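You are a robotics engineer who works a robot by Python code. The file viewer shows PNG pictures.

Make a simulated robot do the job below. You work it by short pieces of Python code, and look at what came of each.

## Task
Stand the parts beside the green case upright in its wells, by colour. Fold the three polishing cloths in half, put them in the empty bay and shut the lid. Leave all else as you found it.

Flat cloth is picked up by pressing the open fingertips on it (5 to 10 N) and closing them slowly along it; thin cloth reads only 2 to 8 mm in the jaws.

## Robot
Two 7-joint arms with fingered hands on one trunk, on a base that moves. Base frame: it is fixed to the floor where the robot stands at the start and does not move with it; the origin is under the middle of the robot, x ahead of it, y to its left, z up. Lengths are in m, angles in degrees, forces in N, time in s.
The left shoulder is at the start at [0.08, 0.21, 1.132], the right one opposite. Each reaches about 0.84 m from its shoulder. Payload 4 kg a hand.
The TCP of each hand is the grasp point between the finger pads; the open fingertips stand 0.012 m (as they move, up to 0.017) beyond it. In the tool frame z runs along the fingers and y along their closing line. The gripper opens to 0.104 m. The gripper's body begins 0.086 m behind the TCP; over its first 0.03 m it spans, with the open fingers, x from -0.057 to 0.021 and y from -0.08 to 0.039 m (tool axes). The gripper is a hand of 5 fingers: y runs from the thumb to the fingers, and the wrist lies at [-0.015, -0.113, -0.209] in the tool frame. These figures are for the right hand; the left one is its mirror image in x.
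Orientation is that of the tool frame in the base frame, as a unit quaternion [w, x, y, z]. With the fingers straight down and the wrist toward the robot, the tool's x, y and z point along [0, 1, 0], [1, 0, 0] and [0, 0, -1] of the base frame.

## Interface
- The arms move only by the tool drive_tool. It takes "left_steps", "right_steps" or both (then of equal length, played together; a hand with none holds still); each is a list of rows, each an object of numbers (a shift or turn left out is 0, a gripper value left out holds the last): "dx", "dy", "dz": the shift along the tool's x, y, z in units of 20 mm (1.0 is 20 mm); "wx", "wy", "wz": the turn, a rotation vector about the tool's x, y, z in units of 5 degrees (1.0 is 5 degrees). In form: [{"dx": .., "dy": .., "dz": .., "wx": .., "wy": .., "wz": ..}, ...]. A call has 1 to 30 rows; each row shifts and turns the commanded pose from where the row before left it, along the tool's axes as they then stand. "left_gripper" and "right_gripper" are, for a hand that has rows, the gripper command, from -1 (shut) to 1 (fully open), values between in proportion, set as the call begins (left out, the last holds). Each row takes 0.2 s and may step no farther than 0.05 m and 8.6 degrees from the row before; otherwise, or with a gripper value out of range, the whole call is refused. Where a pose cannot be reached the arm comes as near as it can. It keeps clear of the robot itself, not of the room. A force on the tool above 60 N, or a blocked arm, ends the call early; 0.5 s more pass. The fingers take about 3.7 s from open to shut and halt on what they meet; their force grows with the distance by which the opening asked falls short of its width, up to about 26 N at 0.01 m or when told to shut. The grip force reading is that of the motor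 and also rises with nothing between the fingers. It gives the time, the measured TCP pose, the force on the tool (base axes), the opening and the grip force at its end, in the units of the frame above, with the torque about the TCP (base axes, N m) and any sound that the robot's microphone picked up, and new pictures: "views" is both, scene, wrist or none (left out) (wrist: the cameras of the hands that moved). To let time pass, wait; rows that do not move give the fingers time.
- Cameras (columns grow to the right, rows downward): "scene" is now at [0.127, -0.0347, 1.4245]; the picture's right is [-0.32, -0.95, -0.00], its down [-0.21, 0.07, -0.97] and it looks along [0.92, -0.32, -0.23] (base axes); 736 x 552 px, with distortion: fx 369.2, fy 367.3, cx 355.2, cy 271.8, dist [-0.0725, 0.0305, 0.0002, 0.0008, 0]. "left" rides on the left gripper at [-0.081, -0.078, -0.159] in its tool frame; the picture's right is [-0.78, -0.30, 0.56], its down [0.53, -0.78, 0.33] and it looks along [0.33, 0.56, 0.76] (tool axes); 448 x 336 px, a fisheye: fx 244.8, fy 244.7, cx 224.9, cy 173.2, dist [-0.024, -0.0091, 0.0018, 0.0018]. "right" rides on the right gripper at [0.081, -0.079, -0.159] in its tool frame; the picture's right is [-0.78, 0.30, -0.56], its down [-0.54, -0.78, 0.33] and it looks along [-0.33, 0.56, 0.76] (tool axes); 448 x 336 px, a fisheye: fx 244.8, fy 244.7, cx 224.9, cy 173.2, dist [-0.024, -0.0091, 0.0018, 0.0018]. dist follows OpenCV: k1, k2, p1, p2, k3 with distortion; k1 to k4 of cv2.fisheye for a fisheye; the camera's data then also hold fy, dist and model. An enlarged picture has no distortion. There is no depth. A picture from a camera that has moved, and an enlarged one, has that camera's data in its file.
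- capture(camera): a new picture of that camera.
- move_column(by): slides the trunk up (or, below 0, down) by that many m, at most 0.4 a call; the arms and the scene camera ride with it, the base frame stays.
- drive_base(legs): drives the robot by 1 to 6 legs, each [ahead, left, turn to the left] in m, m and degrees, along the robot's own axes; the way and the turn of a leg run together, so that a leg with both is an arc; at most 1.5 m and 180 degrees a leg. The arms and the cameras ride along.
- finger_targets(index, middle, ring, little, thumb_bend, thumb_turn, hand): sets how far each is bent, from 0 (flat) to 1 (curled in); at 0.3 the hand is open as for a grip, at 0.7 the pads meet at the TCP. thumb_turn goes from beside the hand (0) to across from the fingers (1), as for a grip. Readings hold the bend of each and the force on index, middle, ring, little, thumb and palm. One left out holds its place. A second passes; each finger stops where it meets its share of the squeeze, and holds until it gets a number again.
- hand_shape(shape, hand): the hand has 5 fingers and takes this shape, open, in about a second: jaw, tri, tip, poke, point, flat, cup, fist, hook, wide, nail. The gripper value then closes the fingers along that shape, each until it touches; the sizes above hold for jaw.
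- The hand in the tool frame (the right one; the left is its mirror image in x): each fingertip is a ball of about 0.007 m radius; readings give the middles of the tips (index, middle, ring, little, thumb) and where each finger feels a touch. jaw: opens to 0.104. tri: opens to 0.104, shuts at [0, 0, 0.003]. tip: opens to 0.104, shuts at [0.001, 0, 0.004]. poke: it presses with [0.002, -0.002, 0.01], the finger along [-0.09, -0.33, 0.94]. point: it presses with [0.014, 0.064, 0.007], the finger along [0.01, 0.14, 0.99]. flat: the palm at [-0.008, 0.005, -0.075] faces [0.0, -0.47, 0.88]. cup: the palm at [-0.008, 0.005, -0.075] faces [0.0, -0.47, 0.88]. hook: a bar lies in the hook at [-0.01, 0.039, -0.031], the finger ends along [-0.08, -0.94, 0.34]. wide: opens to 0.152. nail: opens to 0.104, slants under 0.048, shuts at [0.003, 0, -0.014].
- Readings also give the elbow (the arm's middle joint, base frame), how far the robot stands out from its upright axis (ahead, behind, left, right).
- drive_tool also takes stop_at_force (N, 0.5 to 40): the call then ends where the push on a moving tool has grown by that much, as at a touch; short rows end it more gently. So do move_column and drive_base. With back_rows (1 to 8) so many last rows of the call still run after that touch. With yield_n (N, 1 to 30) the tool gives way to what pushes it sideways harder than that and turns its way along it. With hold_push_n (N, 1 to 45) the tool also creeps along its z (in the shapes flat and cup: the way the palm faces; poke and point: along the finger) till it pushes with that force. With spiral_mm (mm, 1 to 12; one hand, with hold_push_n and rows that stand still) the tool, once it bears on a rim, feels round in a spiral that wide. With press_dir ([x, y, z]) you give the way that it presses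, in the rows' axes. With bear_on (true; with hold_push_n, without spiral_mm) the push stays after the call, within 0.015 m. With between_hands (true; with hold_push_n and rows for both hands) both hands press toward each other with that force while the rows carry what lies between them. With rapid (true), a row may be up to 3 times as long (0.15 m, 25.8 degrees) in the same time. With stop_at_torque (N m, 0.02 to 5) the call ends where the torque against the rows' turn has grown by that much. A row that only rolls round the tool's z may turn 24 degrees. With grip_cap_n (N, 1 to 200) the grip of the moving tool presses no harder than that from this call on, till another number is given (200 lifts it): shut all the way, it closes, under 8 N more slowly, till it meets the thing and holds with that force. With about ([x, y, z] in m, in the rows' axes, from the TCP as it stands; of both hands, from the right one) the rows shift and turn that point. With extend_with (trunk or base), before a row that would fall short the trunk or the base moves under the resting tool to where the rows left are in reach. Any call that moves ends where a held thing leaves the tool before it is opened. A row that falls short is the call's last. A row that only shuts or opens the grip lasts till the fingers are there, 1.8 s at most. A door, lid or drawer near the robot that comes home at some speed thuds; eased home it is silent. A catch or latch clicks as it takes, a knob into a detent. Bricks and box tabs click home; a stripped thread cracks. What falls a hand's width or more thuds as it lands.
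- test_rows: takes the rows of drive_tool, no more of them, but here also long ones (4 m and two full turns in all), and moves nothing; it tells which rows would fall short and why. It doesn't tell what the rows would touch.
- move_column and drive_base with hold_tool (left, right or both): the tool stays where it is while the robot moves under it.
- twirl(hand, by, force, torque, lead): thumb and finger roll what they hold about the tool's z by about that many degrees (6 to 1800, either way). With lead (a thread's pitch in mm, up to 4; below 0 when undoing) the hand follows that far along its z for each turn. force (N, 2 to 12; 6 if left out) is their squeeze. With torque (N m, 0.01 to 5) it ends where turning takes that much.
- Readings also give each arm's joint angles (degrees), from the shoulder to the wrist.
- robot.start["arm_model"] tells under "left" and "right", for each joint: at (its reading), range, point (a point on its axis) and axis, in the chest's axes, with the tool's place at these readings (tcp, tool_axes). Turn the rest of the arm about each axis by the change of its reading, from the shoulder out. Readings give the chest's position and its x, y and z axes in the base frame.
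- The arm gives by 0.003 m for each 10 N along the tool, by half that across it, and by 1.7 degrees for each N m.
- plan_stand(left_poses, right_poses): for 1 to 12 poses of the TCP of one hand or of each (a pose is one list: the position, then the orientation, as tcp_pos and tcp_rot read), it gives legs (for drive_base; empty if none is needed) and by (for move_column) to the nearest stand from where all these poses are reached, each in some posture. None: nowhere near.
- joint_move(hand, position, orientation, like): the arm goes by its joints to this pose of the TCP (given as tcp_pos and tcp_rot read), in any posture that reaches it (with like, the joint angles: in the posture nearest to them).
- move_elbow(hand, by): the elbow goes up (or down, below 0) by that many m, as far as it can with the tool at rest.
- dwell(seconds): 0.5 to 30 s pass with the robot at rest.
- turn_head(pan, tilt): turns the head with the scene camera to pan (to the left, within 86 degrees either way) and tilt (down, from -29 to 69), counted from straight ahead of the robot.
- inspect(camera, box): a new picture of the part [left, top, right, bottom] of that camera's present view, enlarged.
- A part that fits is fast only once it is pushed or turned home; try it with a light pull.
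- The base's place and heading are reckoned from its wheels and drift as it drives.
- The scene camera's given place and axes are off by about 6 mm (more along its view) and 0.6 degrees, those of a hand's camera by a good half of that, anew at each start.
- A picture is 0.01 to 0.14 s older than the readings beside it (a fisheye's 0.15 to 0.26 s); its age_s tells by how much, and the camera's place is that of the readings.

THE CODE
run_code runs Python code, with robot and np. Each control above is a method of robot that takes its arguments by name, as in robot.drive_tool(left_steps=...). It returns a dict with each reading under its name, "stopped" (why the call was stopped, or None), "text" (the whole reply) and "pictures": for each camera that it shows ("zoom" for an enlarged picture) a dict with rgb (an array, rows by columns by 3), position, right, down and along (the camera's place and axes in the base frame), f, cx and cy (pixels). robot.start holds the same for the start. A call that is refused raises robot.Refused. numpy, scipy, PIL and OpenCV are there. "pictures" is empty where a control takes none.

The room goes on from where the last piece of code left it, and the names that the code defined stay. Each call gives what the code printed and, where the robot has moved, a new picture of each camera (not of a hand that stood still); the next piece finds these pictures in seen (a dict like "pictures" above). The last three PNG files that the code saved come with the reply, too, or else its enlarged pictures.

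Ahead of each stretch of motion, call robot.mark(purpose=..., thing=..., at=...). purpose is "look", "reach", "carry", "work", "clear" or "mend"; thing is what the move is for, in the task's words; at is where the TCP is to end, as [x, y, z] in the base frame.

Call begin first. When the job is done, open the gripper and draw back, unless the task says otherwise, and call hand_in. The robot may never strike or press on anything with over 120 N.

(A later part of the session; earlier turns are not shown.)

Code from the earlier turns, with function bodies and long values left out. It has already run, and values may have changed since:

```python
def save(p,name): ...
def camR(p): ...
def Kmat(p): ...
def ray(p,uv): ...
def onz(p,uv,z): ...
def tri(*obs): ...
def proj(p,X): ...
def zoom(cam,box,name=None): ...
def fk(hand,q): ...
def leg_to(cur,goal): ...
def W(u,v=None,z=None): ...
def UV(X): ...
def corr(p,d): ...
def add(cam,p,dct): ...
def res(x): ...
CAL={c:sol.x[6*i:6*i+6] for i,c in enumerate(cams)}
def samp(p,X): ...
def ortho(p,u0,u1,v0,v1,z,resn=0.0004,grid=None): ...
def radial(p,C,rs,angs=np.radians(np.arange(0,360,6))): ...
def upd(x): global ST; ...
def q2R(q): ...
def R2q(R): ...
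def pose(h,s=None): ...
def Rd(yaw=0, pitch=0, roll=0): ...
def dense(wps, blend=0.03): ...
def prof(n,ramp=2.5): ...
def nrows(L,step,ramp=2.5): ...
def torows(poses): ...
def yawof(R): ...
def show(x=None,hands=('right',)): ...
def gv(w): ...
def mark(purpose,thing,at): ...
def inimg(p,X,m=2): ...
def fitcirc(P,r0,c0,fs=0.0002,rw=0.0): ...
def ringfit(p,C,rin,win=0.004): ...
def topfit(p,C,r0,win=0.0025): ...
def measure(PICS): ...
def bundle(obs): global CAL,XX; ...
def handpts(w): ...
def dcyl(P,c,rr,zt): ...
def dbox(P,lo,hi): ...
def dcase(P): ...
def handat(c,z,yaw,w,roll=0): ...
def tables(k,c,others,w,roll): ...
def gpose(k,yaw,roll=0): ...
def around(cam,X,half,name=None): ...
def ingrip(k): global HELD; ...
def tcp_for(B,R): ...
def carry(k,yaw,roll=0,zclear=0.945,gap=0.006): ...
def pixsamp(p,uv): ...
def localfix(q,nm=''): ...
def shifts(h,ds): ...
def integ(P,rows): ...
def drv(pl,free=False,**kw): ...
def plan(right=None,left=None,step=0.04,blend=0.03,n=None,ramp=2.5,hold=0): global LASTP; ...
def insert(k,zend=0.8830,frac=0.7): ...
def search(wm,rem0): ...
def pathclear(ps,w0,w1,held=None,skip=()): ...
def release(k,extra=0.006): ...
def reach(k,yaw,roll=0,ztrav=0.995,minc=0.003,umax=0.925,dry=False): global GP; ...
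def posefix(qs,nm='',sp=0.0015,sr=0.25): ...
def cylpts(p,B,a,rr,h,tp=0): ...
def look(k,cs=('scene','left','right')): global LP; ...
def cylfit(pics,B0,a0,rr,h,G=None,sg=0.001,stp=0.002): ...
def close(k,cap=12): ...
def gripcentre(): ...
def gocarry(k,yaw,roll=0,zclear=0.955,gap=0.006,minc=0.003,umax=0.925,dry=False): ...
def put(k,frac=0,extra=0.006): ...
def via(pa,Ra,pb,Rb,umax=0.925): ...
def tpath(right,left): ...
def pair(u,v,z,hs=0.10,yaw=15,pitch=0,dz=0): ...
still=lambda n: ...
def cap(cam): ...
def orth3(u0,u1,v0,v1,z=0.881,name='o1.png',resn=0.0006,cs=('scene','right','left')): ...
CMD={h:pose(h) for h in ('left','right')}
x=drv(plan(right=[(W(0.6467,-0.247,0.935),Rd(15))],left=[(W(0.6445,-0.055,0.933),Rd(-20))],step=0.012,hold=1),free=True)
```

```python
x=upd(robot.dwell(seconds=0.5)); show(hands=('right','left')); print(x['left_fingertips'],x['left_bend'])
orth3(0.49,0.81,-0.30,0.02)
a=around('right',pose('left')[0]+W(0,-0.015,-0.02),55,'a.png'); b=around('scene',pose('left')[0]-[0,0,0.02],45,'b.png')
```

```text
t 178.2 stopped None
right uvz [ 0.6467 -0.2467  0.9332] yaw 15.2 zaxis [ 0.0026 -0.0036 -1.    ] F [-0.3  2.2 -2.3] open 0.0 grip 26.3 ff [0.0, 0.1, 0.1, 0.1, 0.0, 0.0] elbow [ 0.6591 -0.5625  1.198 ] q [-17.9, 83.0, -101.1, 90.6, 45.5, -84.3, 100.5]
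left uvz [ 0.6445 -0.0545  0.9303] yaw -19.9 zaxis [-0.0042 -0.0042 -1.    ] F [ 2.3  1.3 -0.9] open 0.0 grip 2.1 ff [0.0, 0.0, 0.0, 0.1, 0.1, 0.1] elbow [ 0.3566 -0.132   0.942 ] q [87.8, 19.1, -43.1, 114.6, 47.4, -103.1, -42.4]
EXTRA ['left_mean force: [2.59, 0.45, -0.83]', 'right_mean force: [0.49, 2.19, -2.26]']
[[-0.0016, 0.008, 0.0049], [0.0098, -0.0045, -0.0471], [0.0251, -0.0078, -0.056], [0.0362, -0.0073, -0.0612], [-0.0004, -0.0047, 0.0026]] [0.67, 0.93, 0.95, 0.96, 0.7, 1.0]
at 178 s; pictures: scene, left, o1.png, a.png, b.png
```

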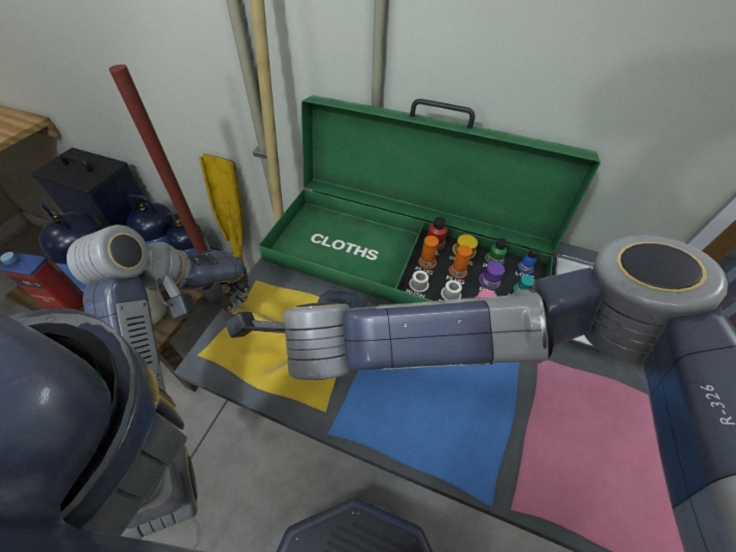

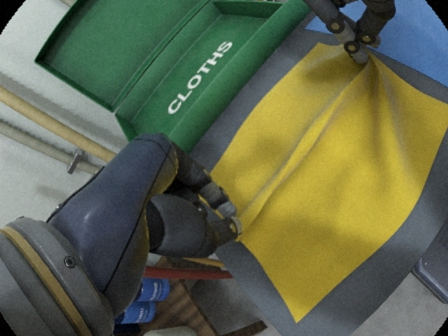

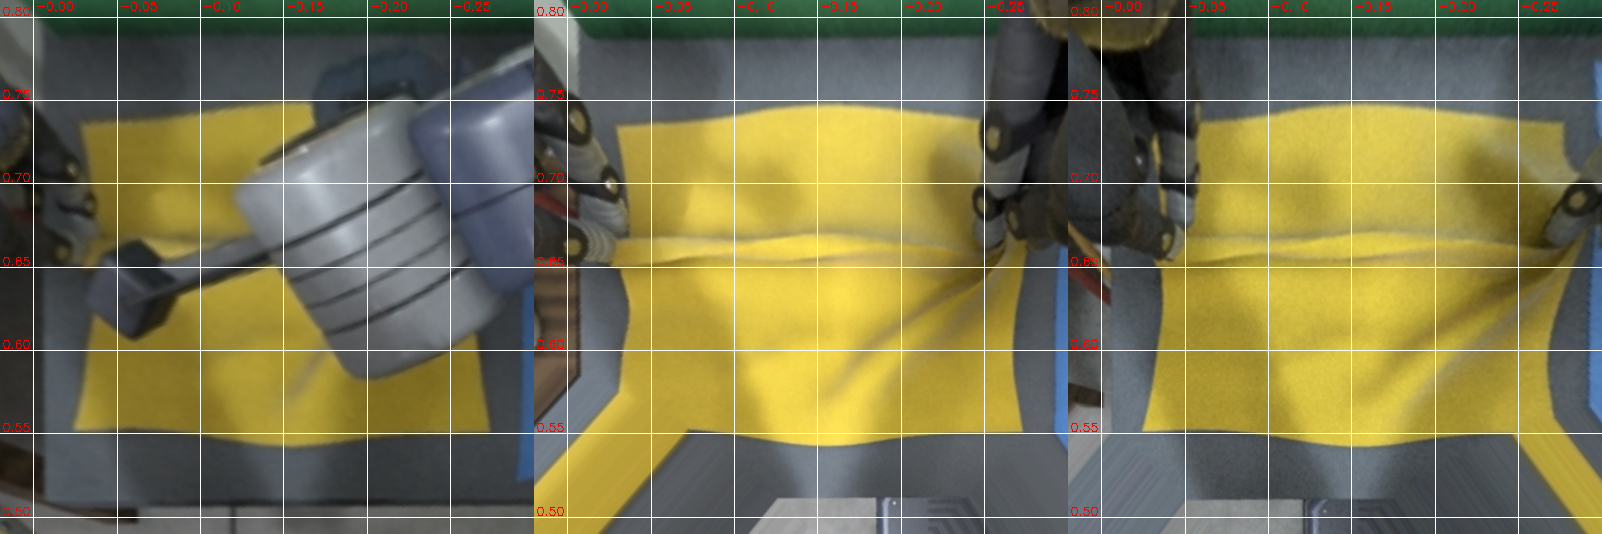

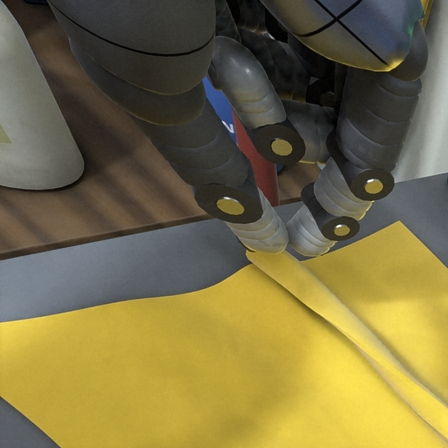

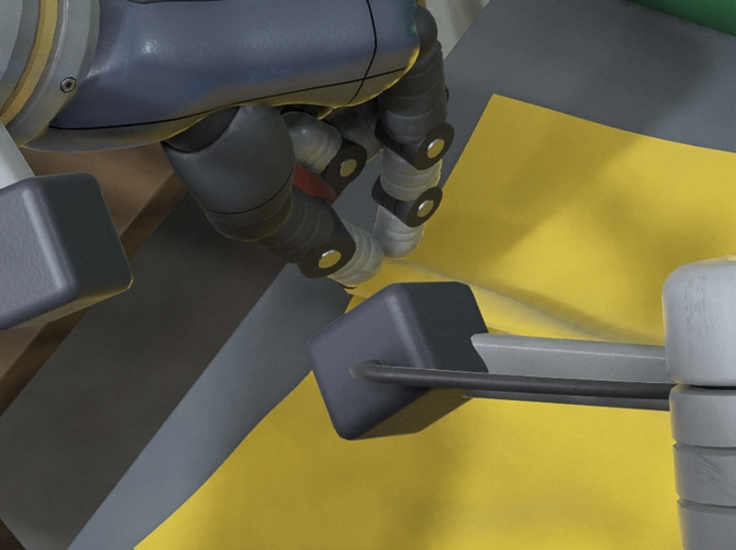

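```python
X,e=tri((a,(247,252)),(b,(346,291))); print(UV(X),e)
X,e=tri((a,(400,221)),(b,(493,95))); print('far-left corner',UV(X),e)
c=around('left',pose('left')[0]-[0,0,0.02],55,'c.png')
d=around('right',W(0.65,-0.15,0.89),90,'d.png')
```

```text
[ 0.6383 -0.047   0.9073] [0.0004, 0.0004]
far-left corner [ 0.7347 -0.0303  0.8806] [0.0001, 0.0001]
at 178 s; pictures: c.png, d.png
```

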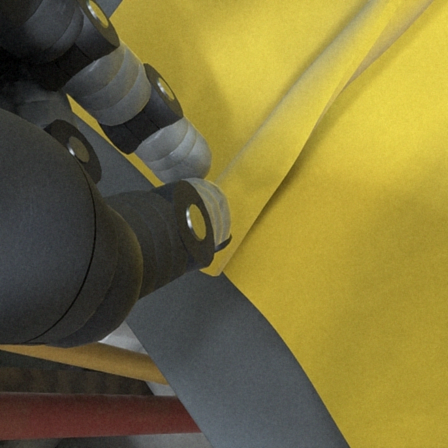

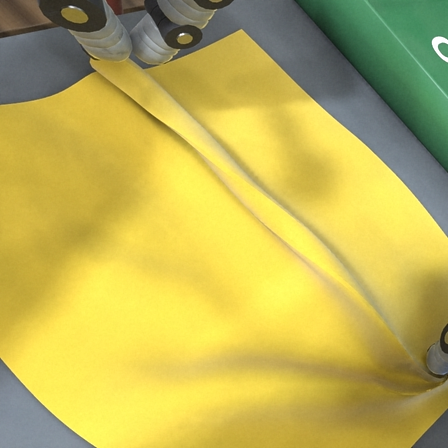

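```python
robot.mark(purpose='mend',thing='yellow polishing cloth',at=[float(a) for a in W(0.644,-0.066,0.894)])
CMD['left']=pose('left')
x=drv(plan(left=[(W(0.644,-0.066,0.93),Rd(-20)),(W(0.644,-0.066,0.894),Rd(-20))],n=9,blend=0.006,ramp=4),free=True,left_gripper=gv(0.038)); show(hands=('left',))
a=around('right',pose('left')[0]+W(0,-0.015,0),55,'a.png'); c=around('left',pose('left')[0],55,'c.png')
```

```text
left meas-cmd mm [-0.2 -0.1 -0.5] deg [-0.1  -0.05 -0.05]
t 180.4 stopped None
left uvz [ 0.6438 -0.0661  0.8935] yaw -19.9 zaxis [ 0.0014 -0.0014 -1.    ] F [ 0.3  1.1 -0.7] open 0.0353 grip 0.1 ff [0.0, 0.0, 0.0, 0.0, 0.1, 0.0] elbow [ 0.3528 -0.177   0.933 ] q [89.7, 10.3, -44.4, 113.7, 41.0, -99.3, -50.1]
EXTRA ["left joints allow a turn about the tool's z of: [180.0, -110.0]"]
at 180 s; pictures: scene, left, a.png, c.png
```

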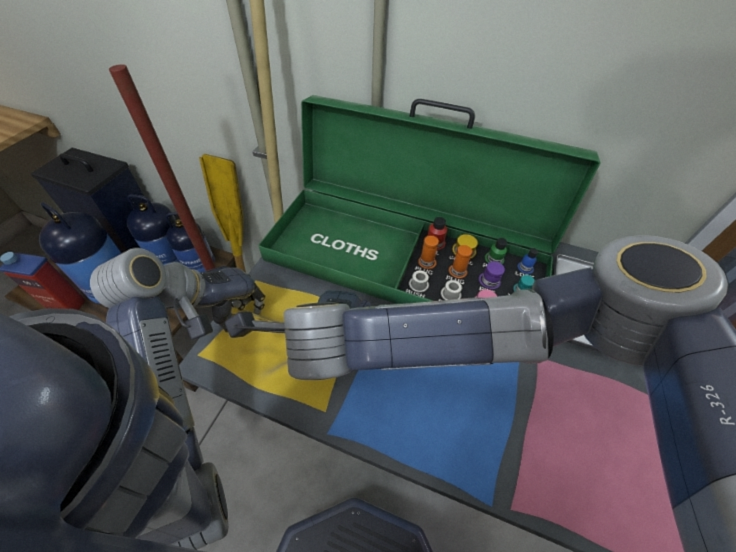

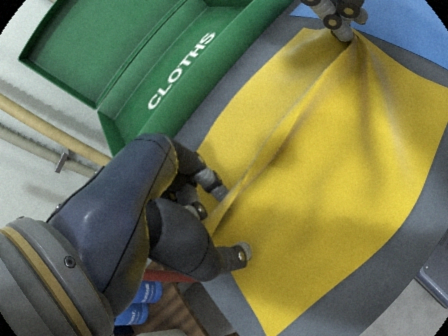

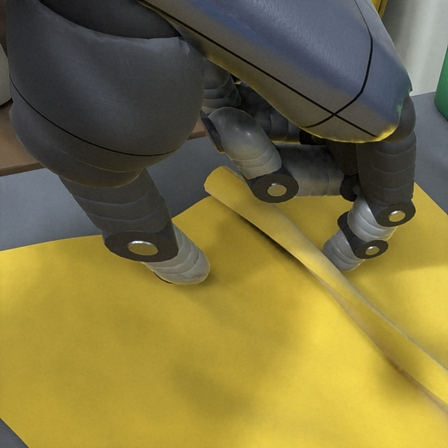

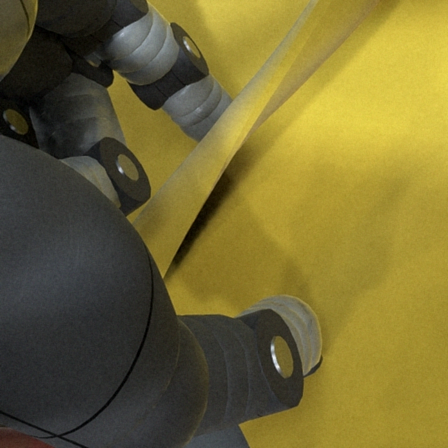

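```python
robot.mark(purpose='work',thing='yellow polishing cloth (fold)',at=[float(a) for a in W(0.6467,-0.246,1.02)])
x=drv({'left_steps':[{'dx':0.0}]*2},left_gripper=-1,grip_cap_n=18); show(hands=('left',)); print(x['left_fingertips'])
a=around('right',pose('left')[0]+W(0,-0.015,0),55,'a.png'); c=around('left',pose('left')[0],55,'c.png')
```

```text
t 182.9 stopped None
left uvz [ 0.6436 -0.0658  0.894 ] yaw -19.9 zaxis [ 0.0014 -0.0014 -1.    ] F [-0.3  1.4  0.3] open 0.0 grip 18.1 ff [0.0, 0.0, 0.0, 0.1, 0.1, 0.0] elbow [ 0.3538 -0.1767  0.933 ] q [89.7, 10.4, -44.4, 113.7, 41.0, -99.3, -50.0]
EXTRA ['left_mean force: [0.59, 0.94, -0.16]', 'right_mean force: [0.53, 2.25, -2.28]', "left joints allow a turn about the tool's z of: [180.0, -110.0]"]
[[-0.0025, 0.0047, 0.004], [0.0077, -0.0028, -0.0543], [0.0252, -0.007, -0.0632], [0.0361, -0.0069, -0.0682], [0.0001, -0.0091, 0.0035]]
at 183 s; pictures: scene, left, a.png, c.png
```

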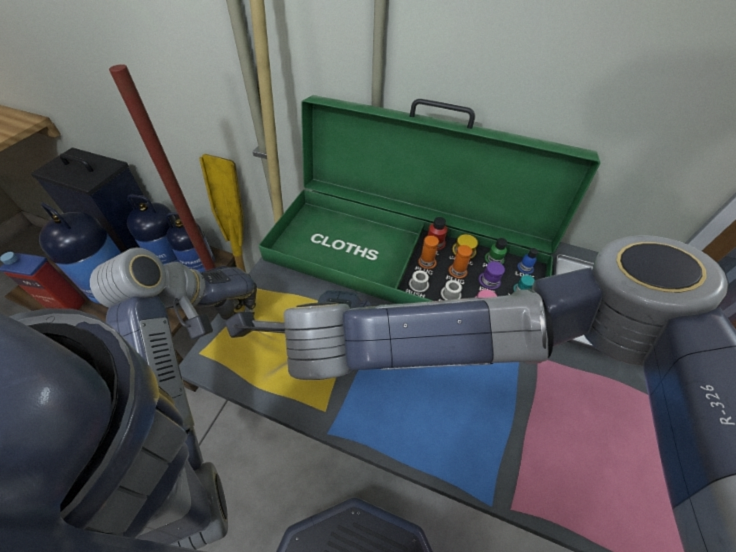

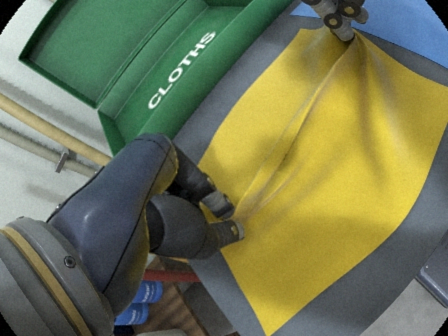

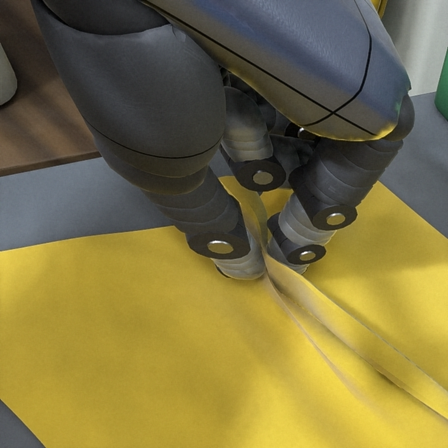

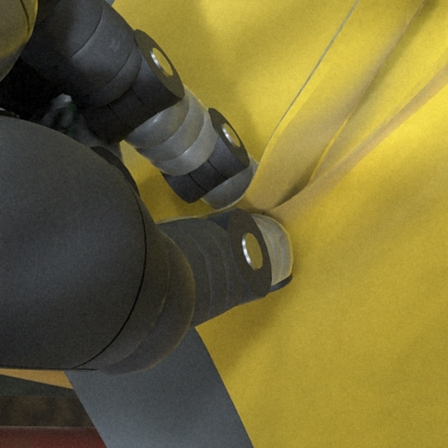

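```python
x=drv(plan(right=[(W(0.6467,-0.246,1.02),Rd(15))],left=[(W(0.645,-0.065,1.02),Rd(-20))],step=0.018,hold=2),free=True); show(hands=('right','left')); print(x['right_fingertips'],x['left_fingertips'])
a=around('right',W(0.646,-0.13,0.96),120,'a.png'); c=around('left',W(0.646,-0.18,0.96),120,'c.png')
```

```text
left meas-cmd mm [-0.2  0.   0.3] deg [-0.   -0.   -0.05]
right meas-cmd mm [-0.4  0.2  0. ] deg [-0.09 -0.24 -0.22]
t 185.5 stopped None
right uvz [ 0.6463 -0.2458  1.02  ] yaw 15.2 zaxis [ 0.0026 -0.0036 -1.    ] F [-0.1  0.8 -1.7] open 0.0 grip 26.0 ff [0.1, 0.0, 0.1, 0.0, 0.0, 0.1] elbow [ 0.6611 -0.565   1.244 ] q [-17.2, 92.5, -92.5, 93.0, 55.4, -91.1, 95.6]
left uvz [ 0.6448 -0.065   1.0203] yaw -19.9 zaxis [ 0.  0. -1.] F [ 0.6 -0.5 -1.5] open 0.0 grip 17.9 ff [0.0, 0.0, 0.1, 0.1, 0.0, 0.0] elbow [ 0.3652 -0.0384  0.988 ] q [86.1, 39.0, -44.1, 119.7, 63.9, -107.4, -20.7]
EXTRA ['left_mean force: [0.47, -0.75, -1.5]', 'right_mean force: [0.18, 0.8, -1.64]', "left joints allow a turn about the tool's z of: [160.0, -60.0]", "right joints allow a turn about the tool's z of: [100.0, -180.0]"]
[[0.0088, -0.0006, 0.0038], [-0.01, -0.0112, -0.0035], [-0.0249, -0.0038, -0.0654], [-0.0367, -0.0054, -0.0698], [-0.0003, 0.0046, -0.0017]] [[-0.0011, 0.0045, 0.0053], [0.0074, -0.0024, -0.0589], [0.0248, -0.0044, -0.0656], [0.0375, -0.0046, -0.0692], [0.0001, -0.0091, 0.0035]]
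at 186 s; pictures: scene, right, left, a.png, c.png
```

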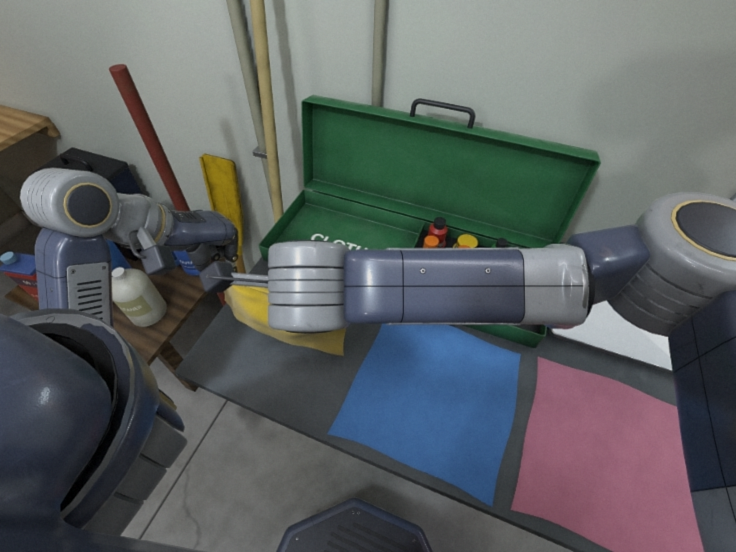

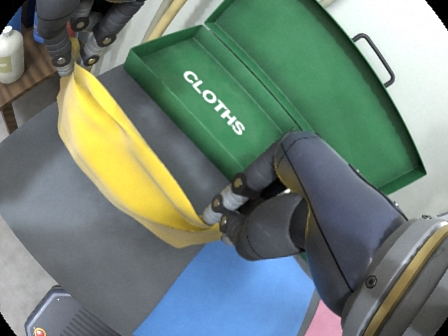

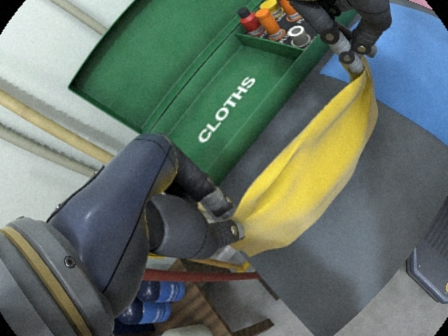

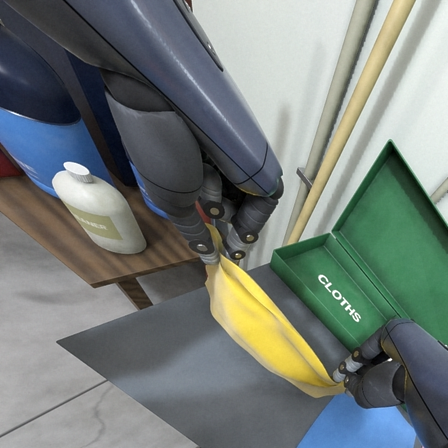

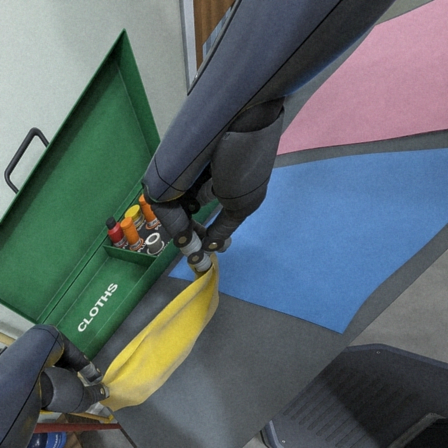

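```python
a=corr(zoom('right',[50,60,235,255],'a.png'),CAL['right']); c=corr(zoom('left',[215,50,400,265],'c.png'),CAL['left']); b=corr(zoom('scene',[205,255,365,375],'b.png'),CAL['scene'])
```

```text
at 187 s; pictures: a.png, c.png, b.png
```

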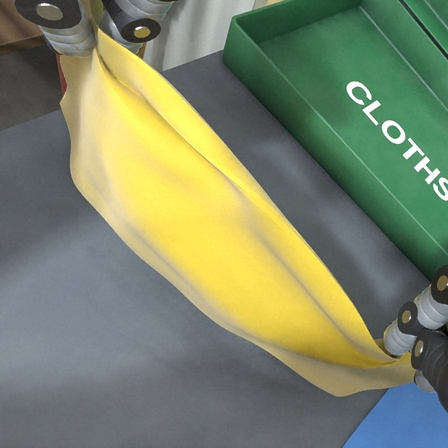

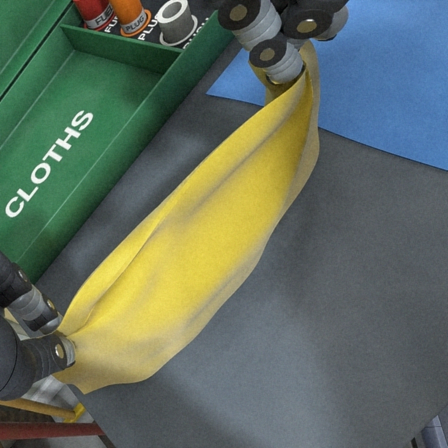

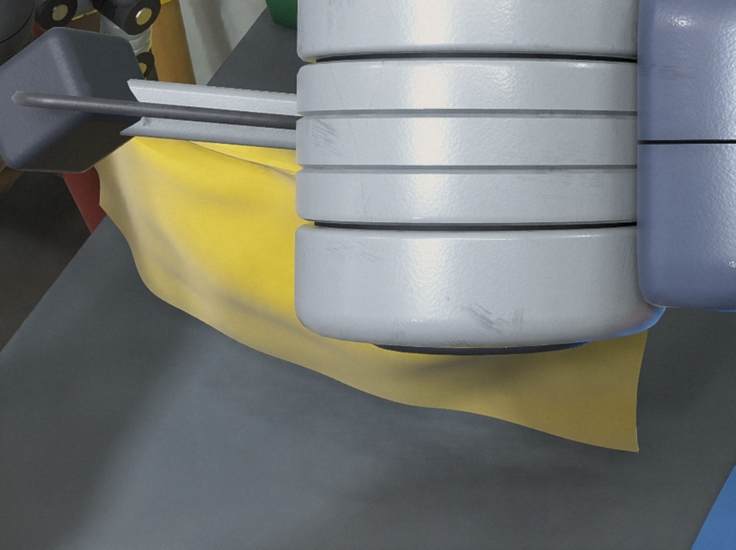

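```python
for k,o in {'NL':[(b,(99,203)),(a,(61,103)),(c,(85,393))],'NL2':[(b,(99,203)),(a,(61,103))],'NR':[(b,(638,451)),(a,(339,397))],'bulgeL':[(b,(150,293)),(a,(73,182)),(c,(148,378))]}.items():
    X,e=tri(*o); print(k,UV(X),e, proj(c,X))
```

```text
NL [ 0.6524 -0.0262  0.9182] [0.0005, 0.0006, 0.0009] [[ 84.2104 392.034 ]]
NL2 [ 0.652  -0.0275  0.9203] [0.0003, 0.0003] [[ 84.3623 391.01  ]]
NR [ 0.6459 -0.2648  0.8986] [0.0005, 0.0005] [[318.5581 156.1746]]
bulgeL [ 0.6252 -0.0687  0.9182] [0.0003, 0.0008, 0.0006] [[147.1491 377.5932]]
at 187 s; pictures: none, as the robot has not moved
```

```python
def layplan(vr,vl,yr,yl,uend=0.922,zend=0.905,pre=()):
    way=list(pre)+[(0.79,1.005),(0.895,0.958),(uend,zend)]
    return plan(right=[(W(u,vr,z),Rd(yr)) for u,z in way],left=[(W(u,vl,z),Rd(yl)) for u,z in way],step=0.022,blend=0.04,hold=2)
pl=layplan(-0.257,-0.076,15,-20,pre=[(0.70,1.02)])
print(len(pl['right_steps']),robot.test_rows(**pl)['text'].split('\n')[0],pathclear(LASTP['right'],0.0,0.0))
print([round(np.linalg.norm(a[0]-b[0]),4) for a,b in zip(LASTP['right'],LASTP['left'])])
mark('carry','yellow polishing cloth',W(0.922,-0.257,0.905))
x=drv(pl,free=True); show(hands=('right','left'))
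orth3(0.77,1.01,-0.33,0.01,z=0.886)
```

```text
20 every row is in reach (0.0189, 'red', 17)
[np.float64(0.1809), np.float64(0.1809), np.float64(0.181), np.float64(0.1811), np.float64(0.1811), np.float64(0.181), np.float64(0.181), np.float64(0.181), np.float64(0.181), np.float64(0.181), np.float64(0.181), np.float64(0.181), np.float64(0.181), np.float64(0.181), np.float64(0.181), np.float64(0.181), np.float64(0.181), np.float64(0.181), np.float64(0.181)]
left meas-cmd mm [-0.1 -0.5 -0.3] deg [-0.    0.   -0.05]
right meas-cmd mm [-0.2 -0.  -0.3] deg [-0.   -0.    0.11]
t 190.7 stopped None
right uvz [ 0.9218 -0.257   0.9047] yaw 14.9 zaxis [ 0.  0. -1.] F [-0.4  0.7  1.1] open 0.0 grip 25.8 ff [0.1, 0.1, 0.0, 0.0, 0.0, 0.1] elbow [ 0.6512 -0.5494  1.171 ] q [-20.7, 78.3, -91.8, 31.4, 57.2, -51.8, 50.4]
left uvz [ 0.9219 -0.0765  0.9047] yaw -19.9 zaxis [ 0.  0. -1.] F [-1.2 -0.5  1.9] open 0.0 grip 18.5 ff [0.0, 0.1, 0.1, 0.1, 0.0, 0.1] elbow [ 0.5246 -0.0379  1.047 ] q [44.8, 54.9, -47.8, 59.2, 54.0, -66.6, -26.9]
EXTRA ['left_mean force: [-1.19, -0.11, 1.82]', 'right_mean force: [0.02, 0.97, 0.98]', "left joints allow a turn about the tool's z of: [50.0, -130.0]", "right joints allow a turn about the tool's z of: [30.0, -50.0]"]
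at 192 s; pictures: scene, right, left, o1.png
```

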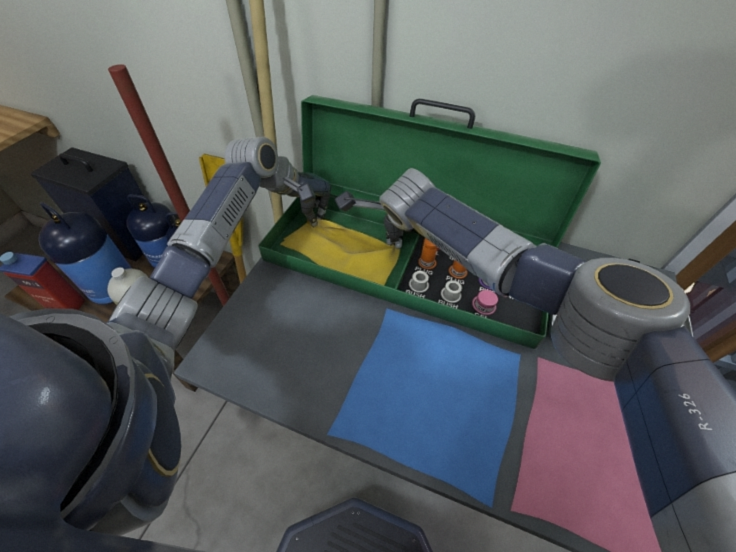

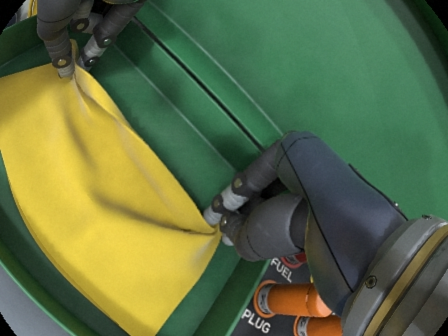

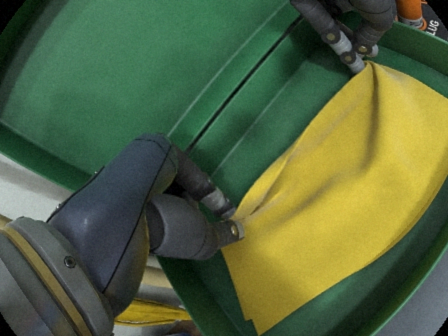

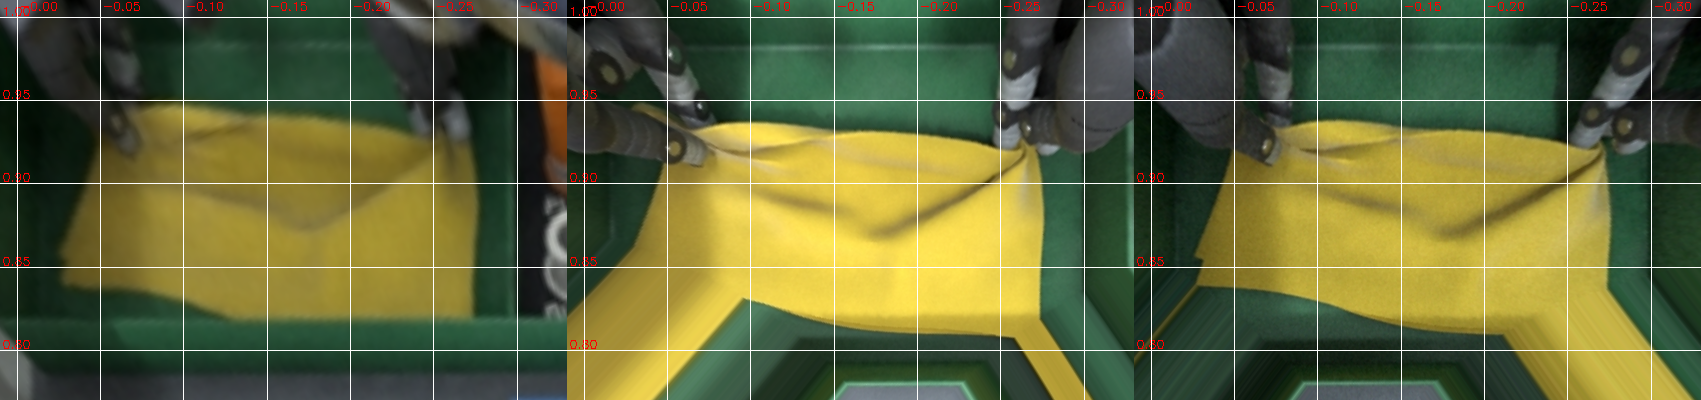

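```python
mark('clear','yellow polishing cloth',W(0.922,-0.257,0.905))
x=drv(still(3),right_gripper=gv(0.035),left_gripper=gv(0.035)); show(hands=('right','left')); print(x['right_fingertips'],x['left_fingertips'])
a=around('right',pose('left')[0]+W(0,-0.015,0),55,'a.png'); c=around('left',pose('right')[0]+W(0,0.015,0),55,'c.png')
```

```text
t 193.7 stopped None
right uvz [ 0.922  -0.2571  0.9049] yaw 14.9 zaxis [ 0.  0. -1.] F [-0.4  0.8  1.1] open 0.0363 grip 0.1 ff [0.1, 0.0, 0.0, 0.1, 0.1, 0.0] elbow [ 0.6515 -0.5504  1.171 ] q [-20.7, 78.4, -91.9, 31.4, 57.2, -51.8, 50.4]
left uvz [ 0.922  -0.0764  0.9046] yaw -19.9 zaxis [ 0.  0. -1.] F [-0.9 -0.7  1.5] open 0.0381 grip 0.0 ff [0.0, 0.0, 0.0, 0.0, 0.1, 0.1] elbow [ 0.5246 -0.0379  1.047 ] q [44.9, 54.9, -47.8, 59.2, 54.0, -66.5, -26.9]
EXTRA ['left_mean force: [-1.12, -0.35, 1.61]', 'right_mean force: [-0.04, 0.9, 1.03]', "left joints allow a turn about the tool's z of: [50.0, -130.0]", "right joints allow a turn about the tool's z of: [30.0, -50.0]"]
[[0.0084, 0.0253, 0.0036], [-0.0077, 0.0242, 0.0038], [-0.0247, -0.0067, -0.0548], [-0.0356, -0.0082, -0.0619], [0.0001, -0.0249, 0.0035]] [[-0.0004, 0.0247, 0.0039], [0.0075, -0.0047, -0.0474], [0.0251, -0.0075, -0.056], [0.0368, -0.0081, -0.0614], [-0.0003, -0.0264, 0.0035]]
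at 194 s; pictures: scene, right, left, a.png, c.png
```

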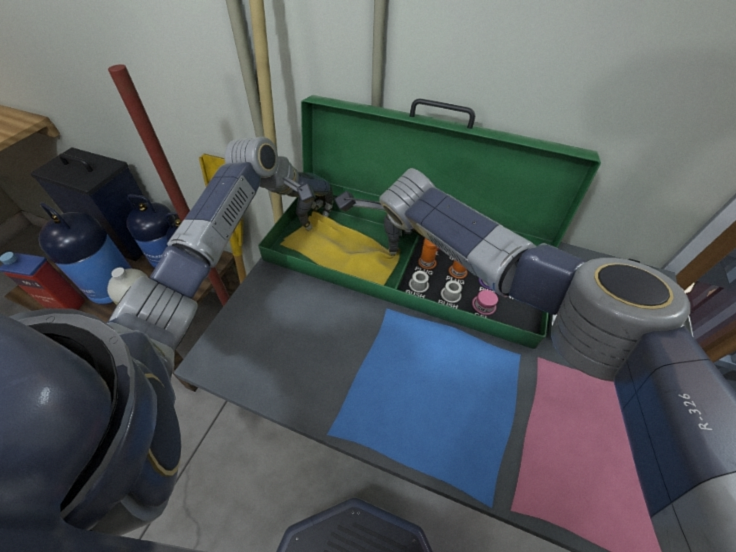

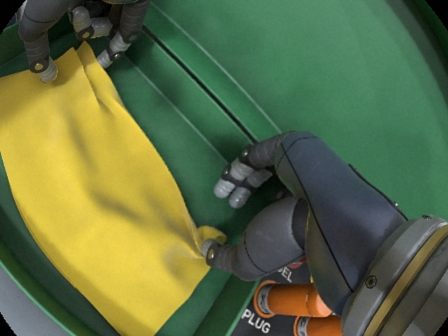

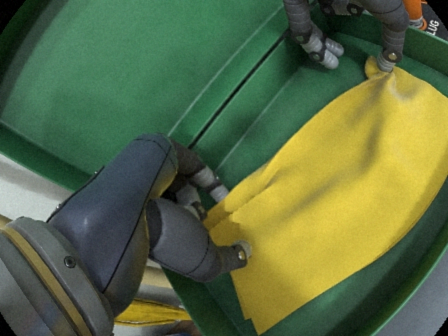

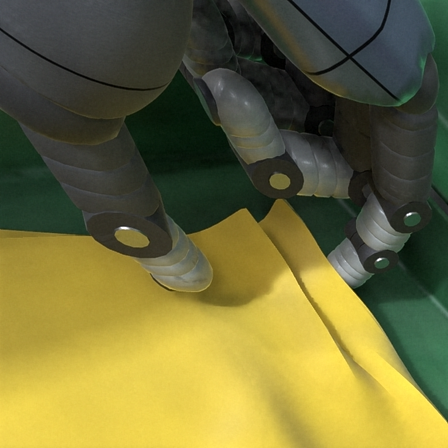

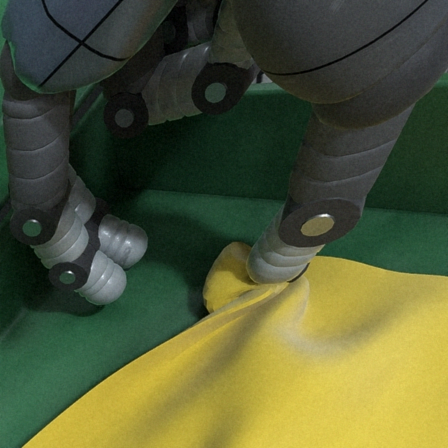

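```python
mark('clear','yellow polishing cloth',W(0.934,-0.257,0.95))
x=drv(plan(right=[(W(0.934,-0.257,0.912),Rd(15)),(W(0.934,-0.257,0.95),Rd(15))],left=[(W(0.934,-0.076,0.912),Rd(-20)),(W(0.934,-0.076,0.95),Rd(-20))],step=0.015,blend=0.008,hold=1),free=True); show(hands=('right','left'))
a=around('right',W(0.93,-0.08,0.9),55,'a.png'); c=around('left',W(0.92,-0.25,0.91),55,'c.png')
```

```text
left meas-cmd mm [ 1.   0.5 -0.3] deg [-0.    0.   -0.05]
right meas-cmd mm [ 0.8 -0.3 -0.1] deg [0.   0.   0.11]
t 195.5 stopped None
right uvz [ 0.9348 -0.2573  0.9499] yaw 14.9 zaxis [ 0.  0. -1.] F [ 0.3  1.6 -0.7] open 0.0363 grip 0.1 ff [0.1, 0.0, 0.0, 0.0, 0.0, 0.0] elbow [ 0.654  -0.5484  1.194 ] q [-20.8, 82.7, -90.3, 30.0, 60.6, -55.0, 46.1]
left uvz [ 0.935  -0.0755  0.9497] yaw -19.9 zaxis [ 0.  0. -1.] F [ 0.4  1.  -1.5] open 0.0381 grip 0.1 ff [0.0, 0.0, 0.1, 0.1, 0.0, 0.0] elbow [ 0.5418 -0.0295  1.074 ] q [43.4, 60.9, -47.3, 58.0, 56.3, -69.9, -24.5]
EXTRA ["left joints allow a turn about the tool's z of: [50.0, -130.0]", "right joints allow a turn about the tool's z of: [20.0, -50.0]"]
at 195 s; pictures: scene, right, left, a.png, c.png
```

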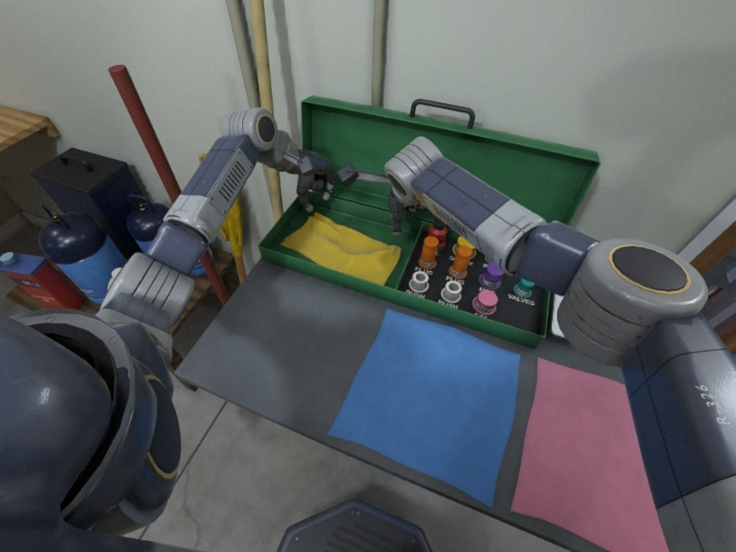

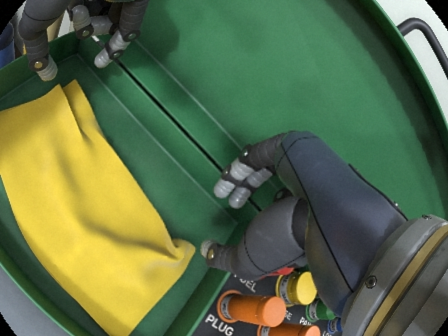

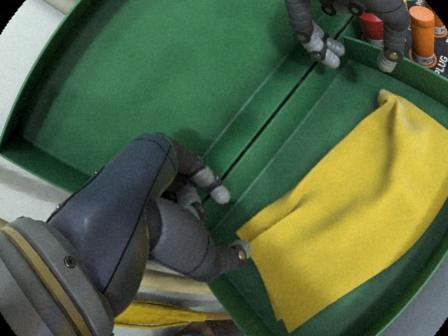

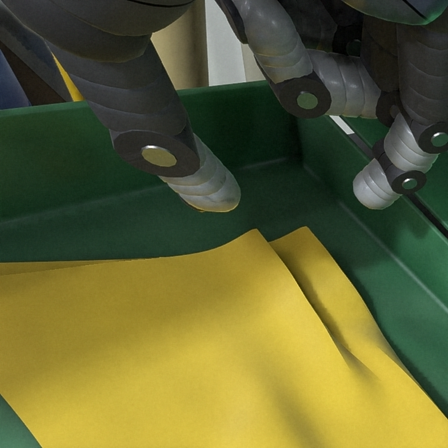

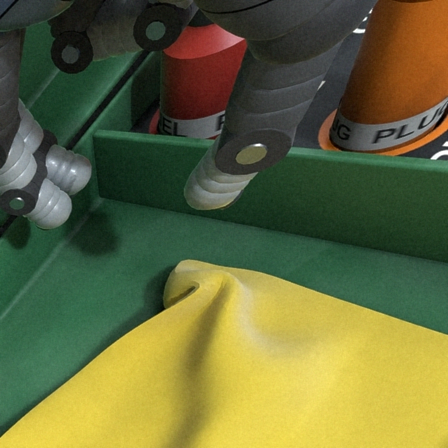

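```python
orth3(0.77,1.01,-0.33,0.01,z=0.886)
a=around('right',W(0.91,-0.25,0.89),55,'a.png'); c=around('left',W(0.91,-0.25,0.89),45,'c.png')
```

```text
at 195 s; pictures: o1.png, a.png, c.png
```

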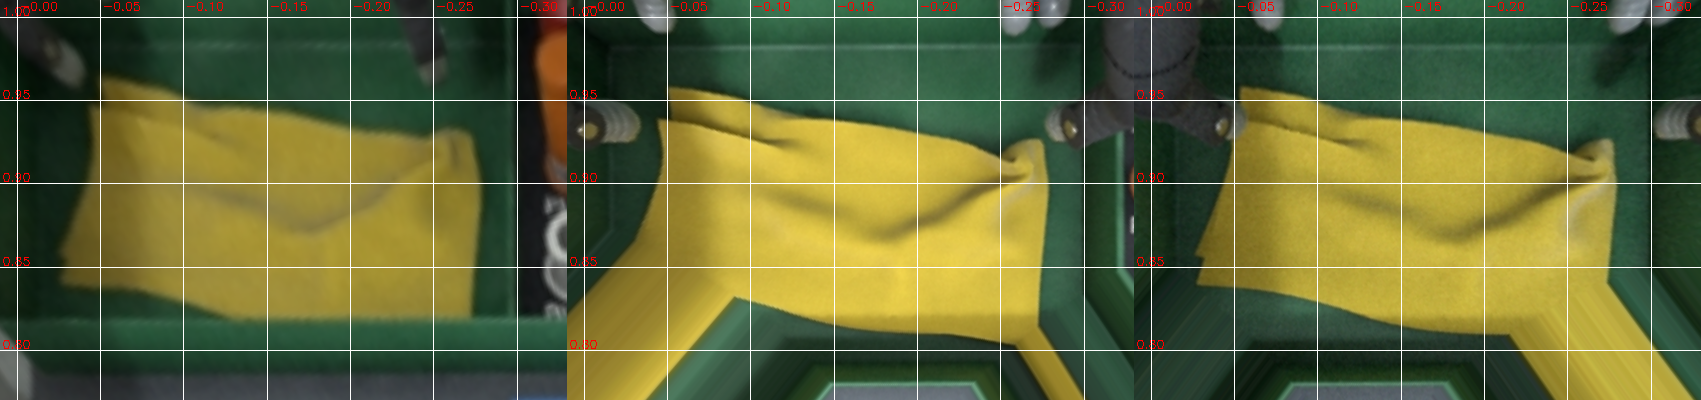

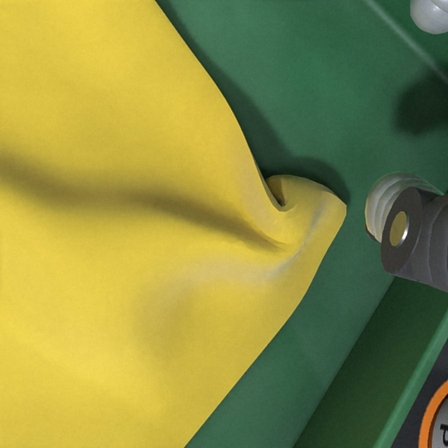

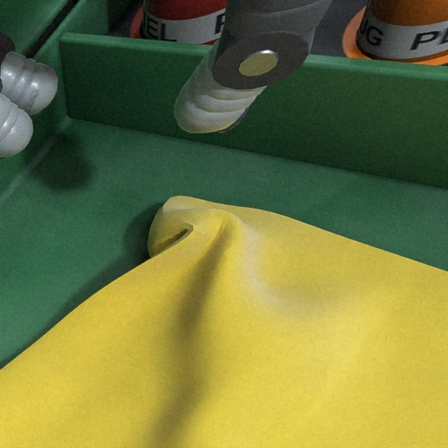

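```python
YW,RO=5,9
def two(u,v,z,hs=0.097,du=0,yaw=None,roll=None):
    yaw=YW if yaw is None else yaw; roll=RO if roll is None else roll
    return (W(u-du,v-hs,z),Rd(yaw,0,roll)),(W(u+du,v+hs,z),Rd(-yaw,0,-roll))
def plan2(seq,**kw): return plan(right=[s[0] for s in seq],left=[s[1] for s in seq],**kw)
def check(pl,w=0.05):
    t='\n'.join(l for l in robot.test_rows(**pl)['text'].split('\n') if 'fingertips' not in l)
    camd=[np.linalg.norm((a[0]+a[1]@np.array([.081,-.079,-.159]))-(b[0]+b[1]@np.array([-.081,-.079,-.159]))) for a,b in zip(LASTP['right'],LASTP['left'])]
    print(len(pl['right_steps']),t,'cam gap %.3f'%min(camd),pathclear(LASTP['right'],w,w)); return t.startswith('every')
seq=[two(0.86,-0.175,0.985,yaw=12,roll=4),two(0.72,-0.31,0.985),two(0.648,-0.4225,0.95,du=0.002),two(0.648,-0.4225,0.925,du=0.002)]
pl=plan2(seq,step=0.04,blend=0.04); ok=check(pl,0.07)
pl2=plan2(seq+[two(0.648,-0.4225,0.893,du=0.002)],step=0.04,blend=0.04); check(pl2,0.07)
if ok:
    mark('reach','blue polishing cloth',W(0.646,-0.5195,0.897))
    x=upd(robot.hand_shape(shape='tip',hand='right'))
    x=drv(pl,free=True,right_gripper=gv(0.05),left_gripper=gv(0.05)); show(hands=('right','left')); print(x['right_fingertips'],x['left_fingertips'])
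    orth3(0.49,0.81,-0.58,-0.26)
```

```text
14 every row is in reach cam gap 0.075 (0.0155, 'case', 0)
15 every row is in reach cam gap 0.075 (0.0155, 'case', 0)
left meas-cmd mm [-0.7  0.4  0.1] deg [ 0.23 -0.11  0.06]
right meas-cmd mm [-0.1 -0.5 -0.2] deg [ 0.14  0.07 -0.06]
t 200.5 stopped None
right uvz [ 0.6459 -0.52    0.9248] yaw 5.1 zaxis [-0.0161  0.1568 -0.9875] F [-1.4  1.9 -1.3] open 0.0487 grip 0.0 ff [0.0, 0.0, 0.0, 0.1, 0.0, 0.0] elbow [ 0.5487 -0.873   1.184 ] q [49.7, 79.2, -118.0, 132.9, 23.9, -69.5, 98.4]
left uvz [ 0.6493 -0.3251  0.9251] yaw -5.1 zaxis [-0.0178 -0.1573 -0.9874] F [ 1.6  1.4 -1.2] open 0.0493 grip 0.1 ff [0.0, 0.0, 0.1, 0.0, 0.0, 0.0] elbow [ 0.3552 -0.1134  0.949 ] q [86.1, 18.5, -111.7, 132.4, 7.8, -87.7, 32.5]
EXTRA ["left joints allow a turn about the tool's z of: [240.0, -130.0]", "right joints allow a turn about the tool's z of: [80.0, -40.0]"]
[[0.0006, 0.032, 0.004], [-0.009, -0.0047, -0.0475], [-0.0247, -0.0067, -0.0548], [-0.0356, -0.0082, -0.0619], [0.0003, -0.0333, 0.0021]] [[0.0, 0.0318, 0.0049], [0.0075, -0.0047, -0.0474], [0.0251, -0.0075, -0.056], [0.0368, -0.0081, -0.0614], [0.0002, -0.0324, 0.0032]]
at 201 s; pictures: scene, right, left, o1.png
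```

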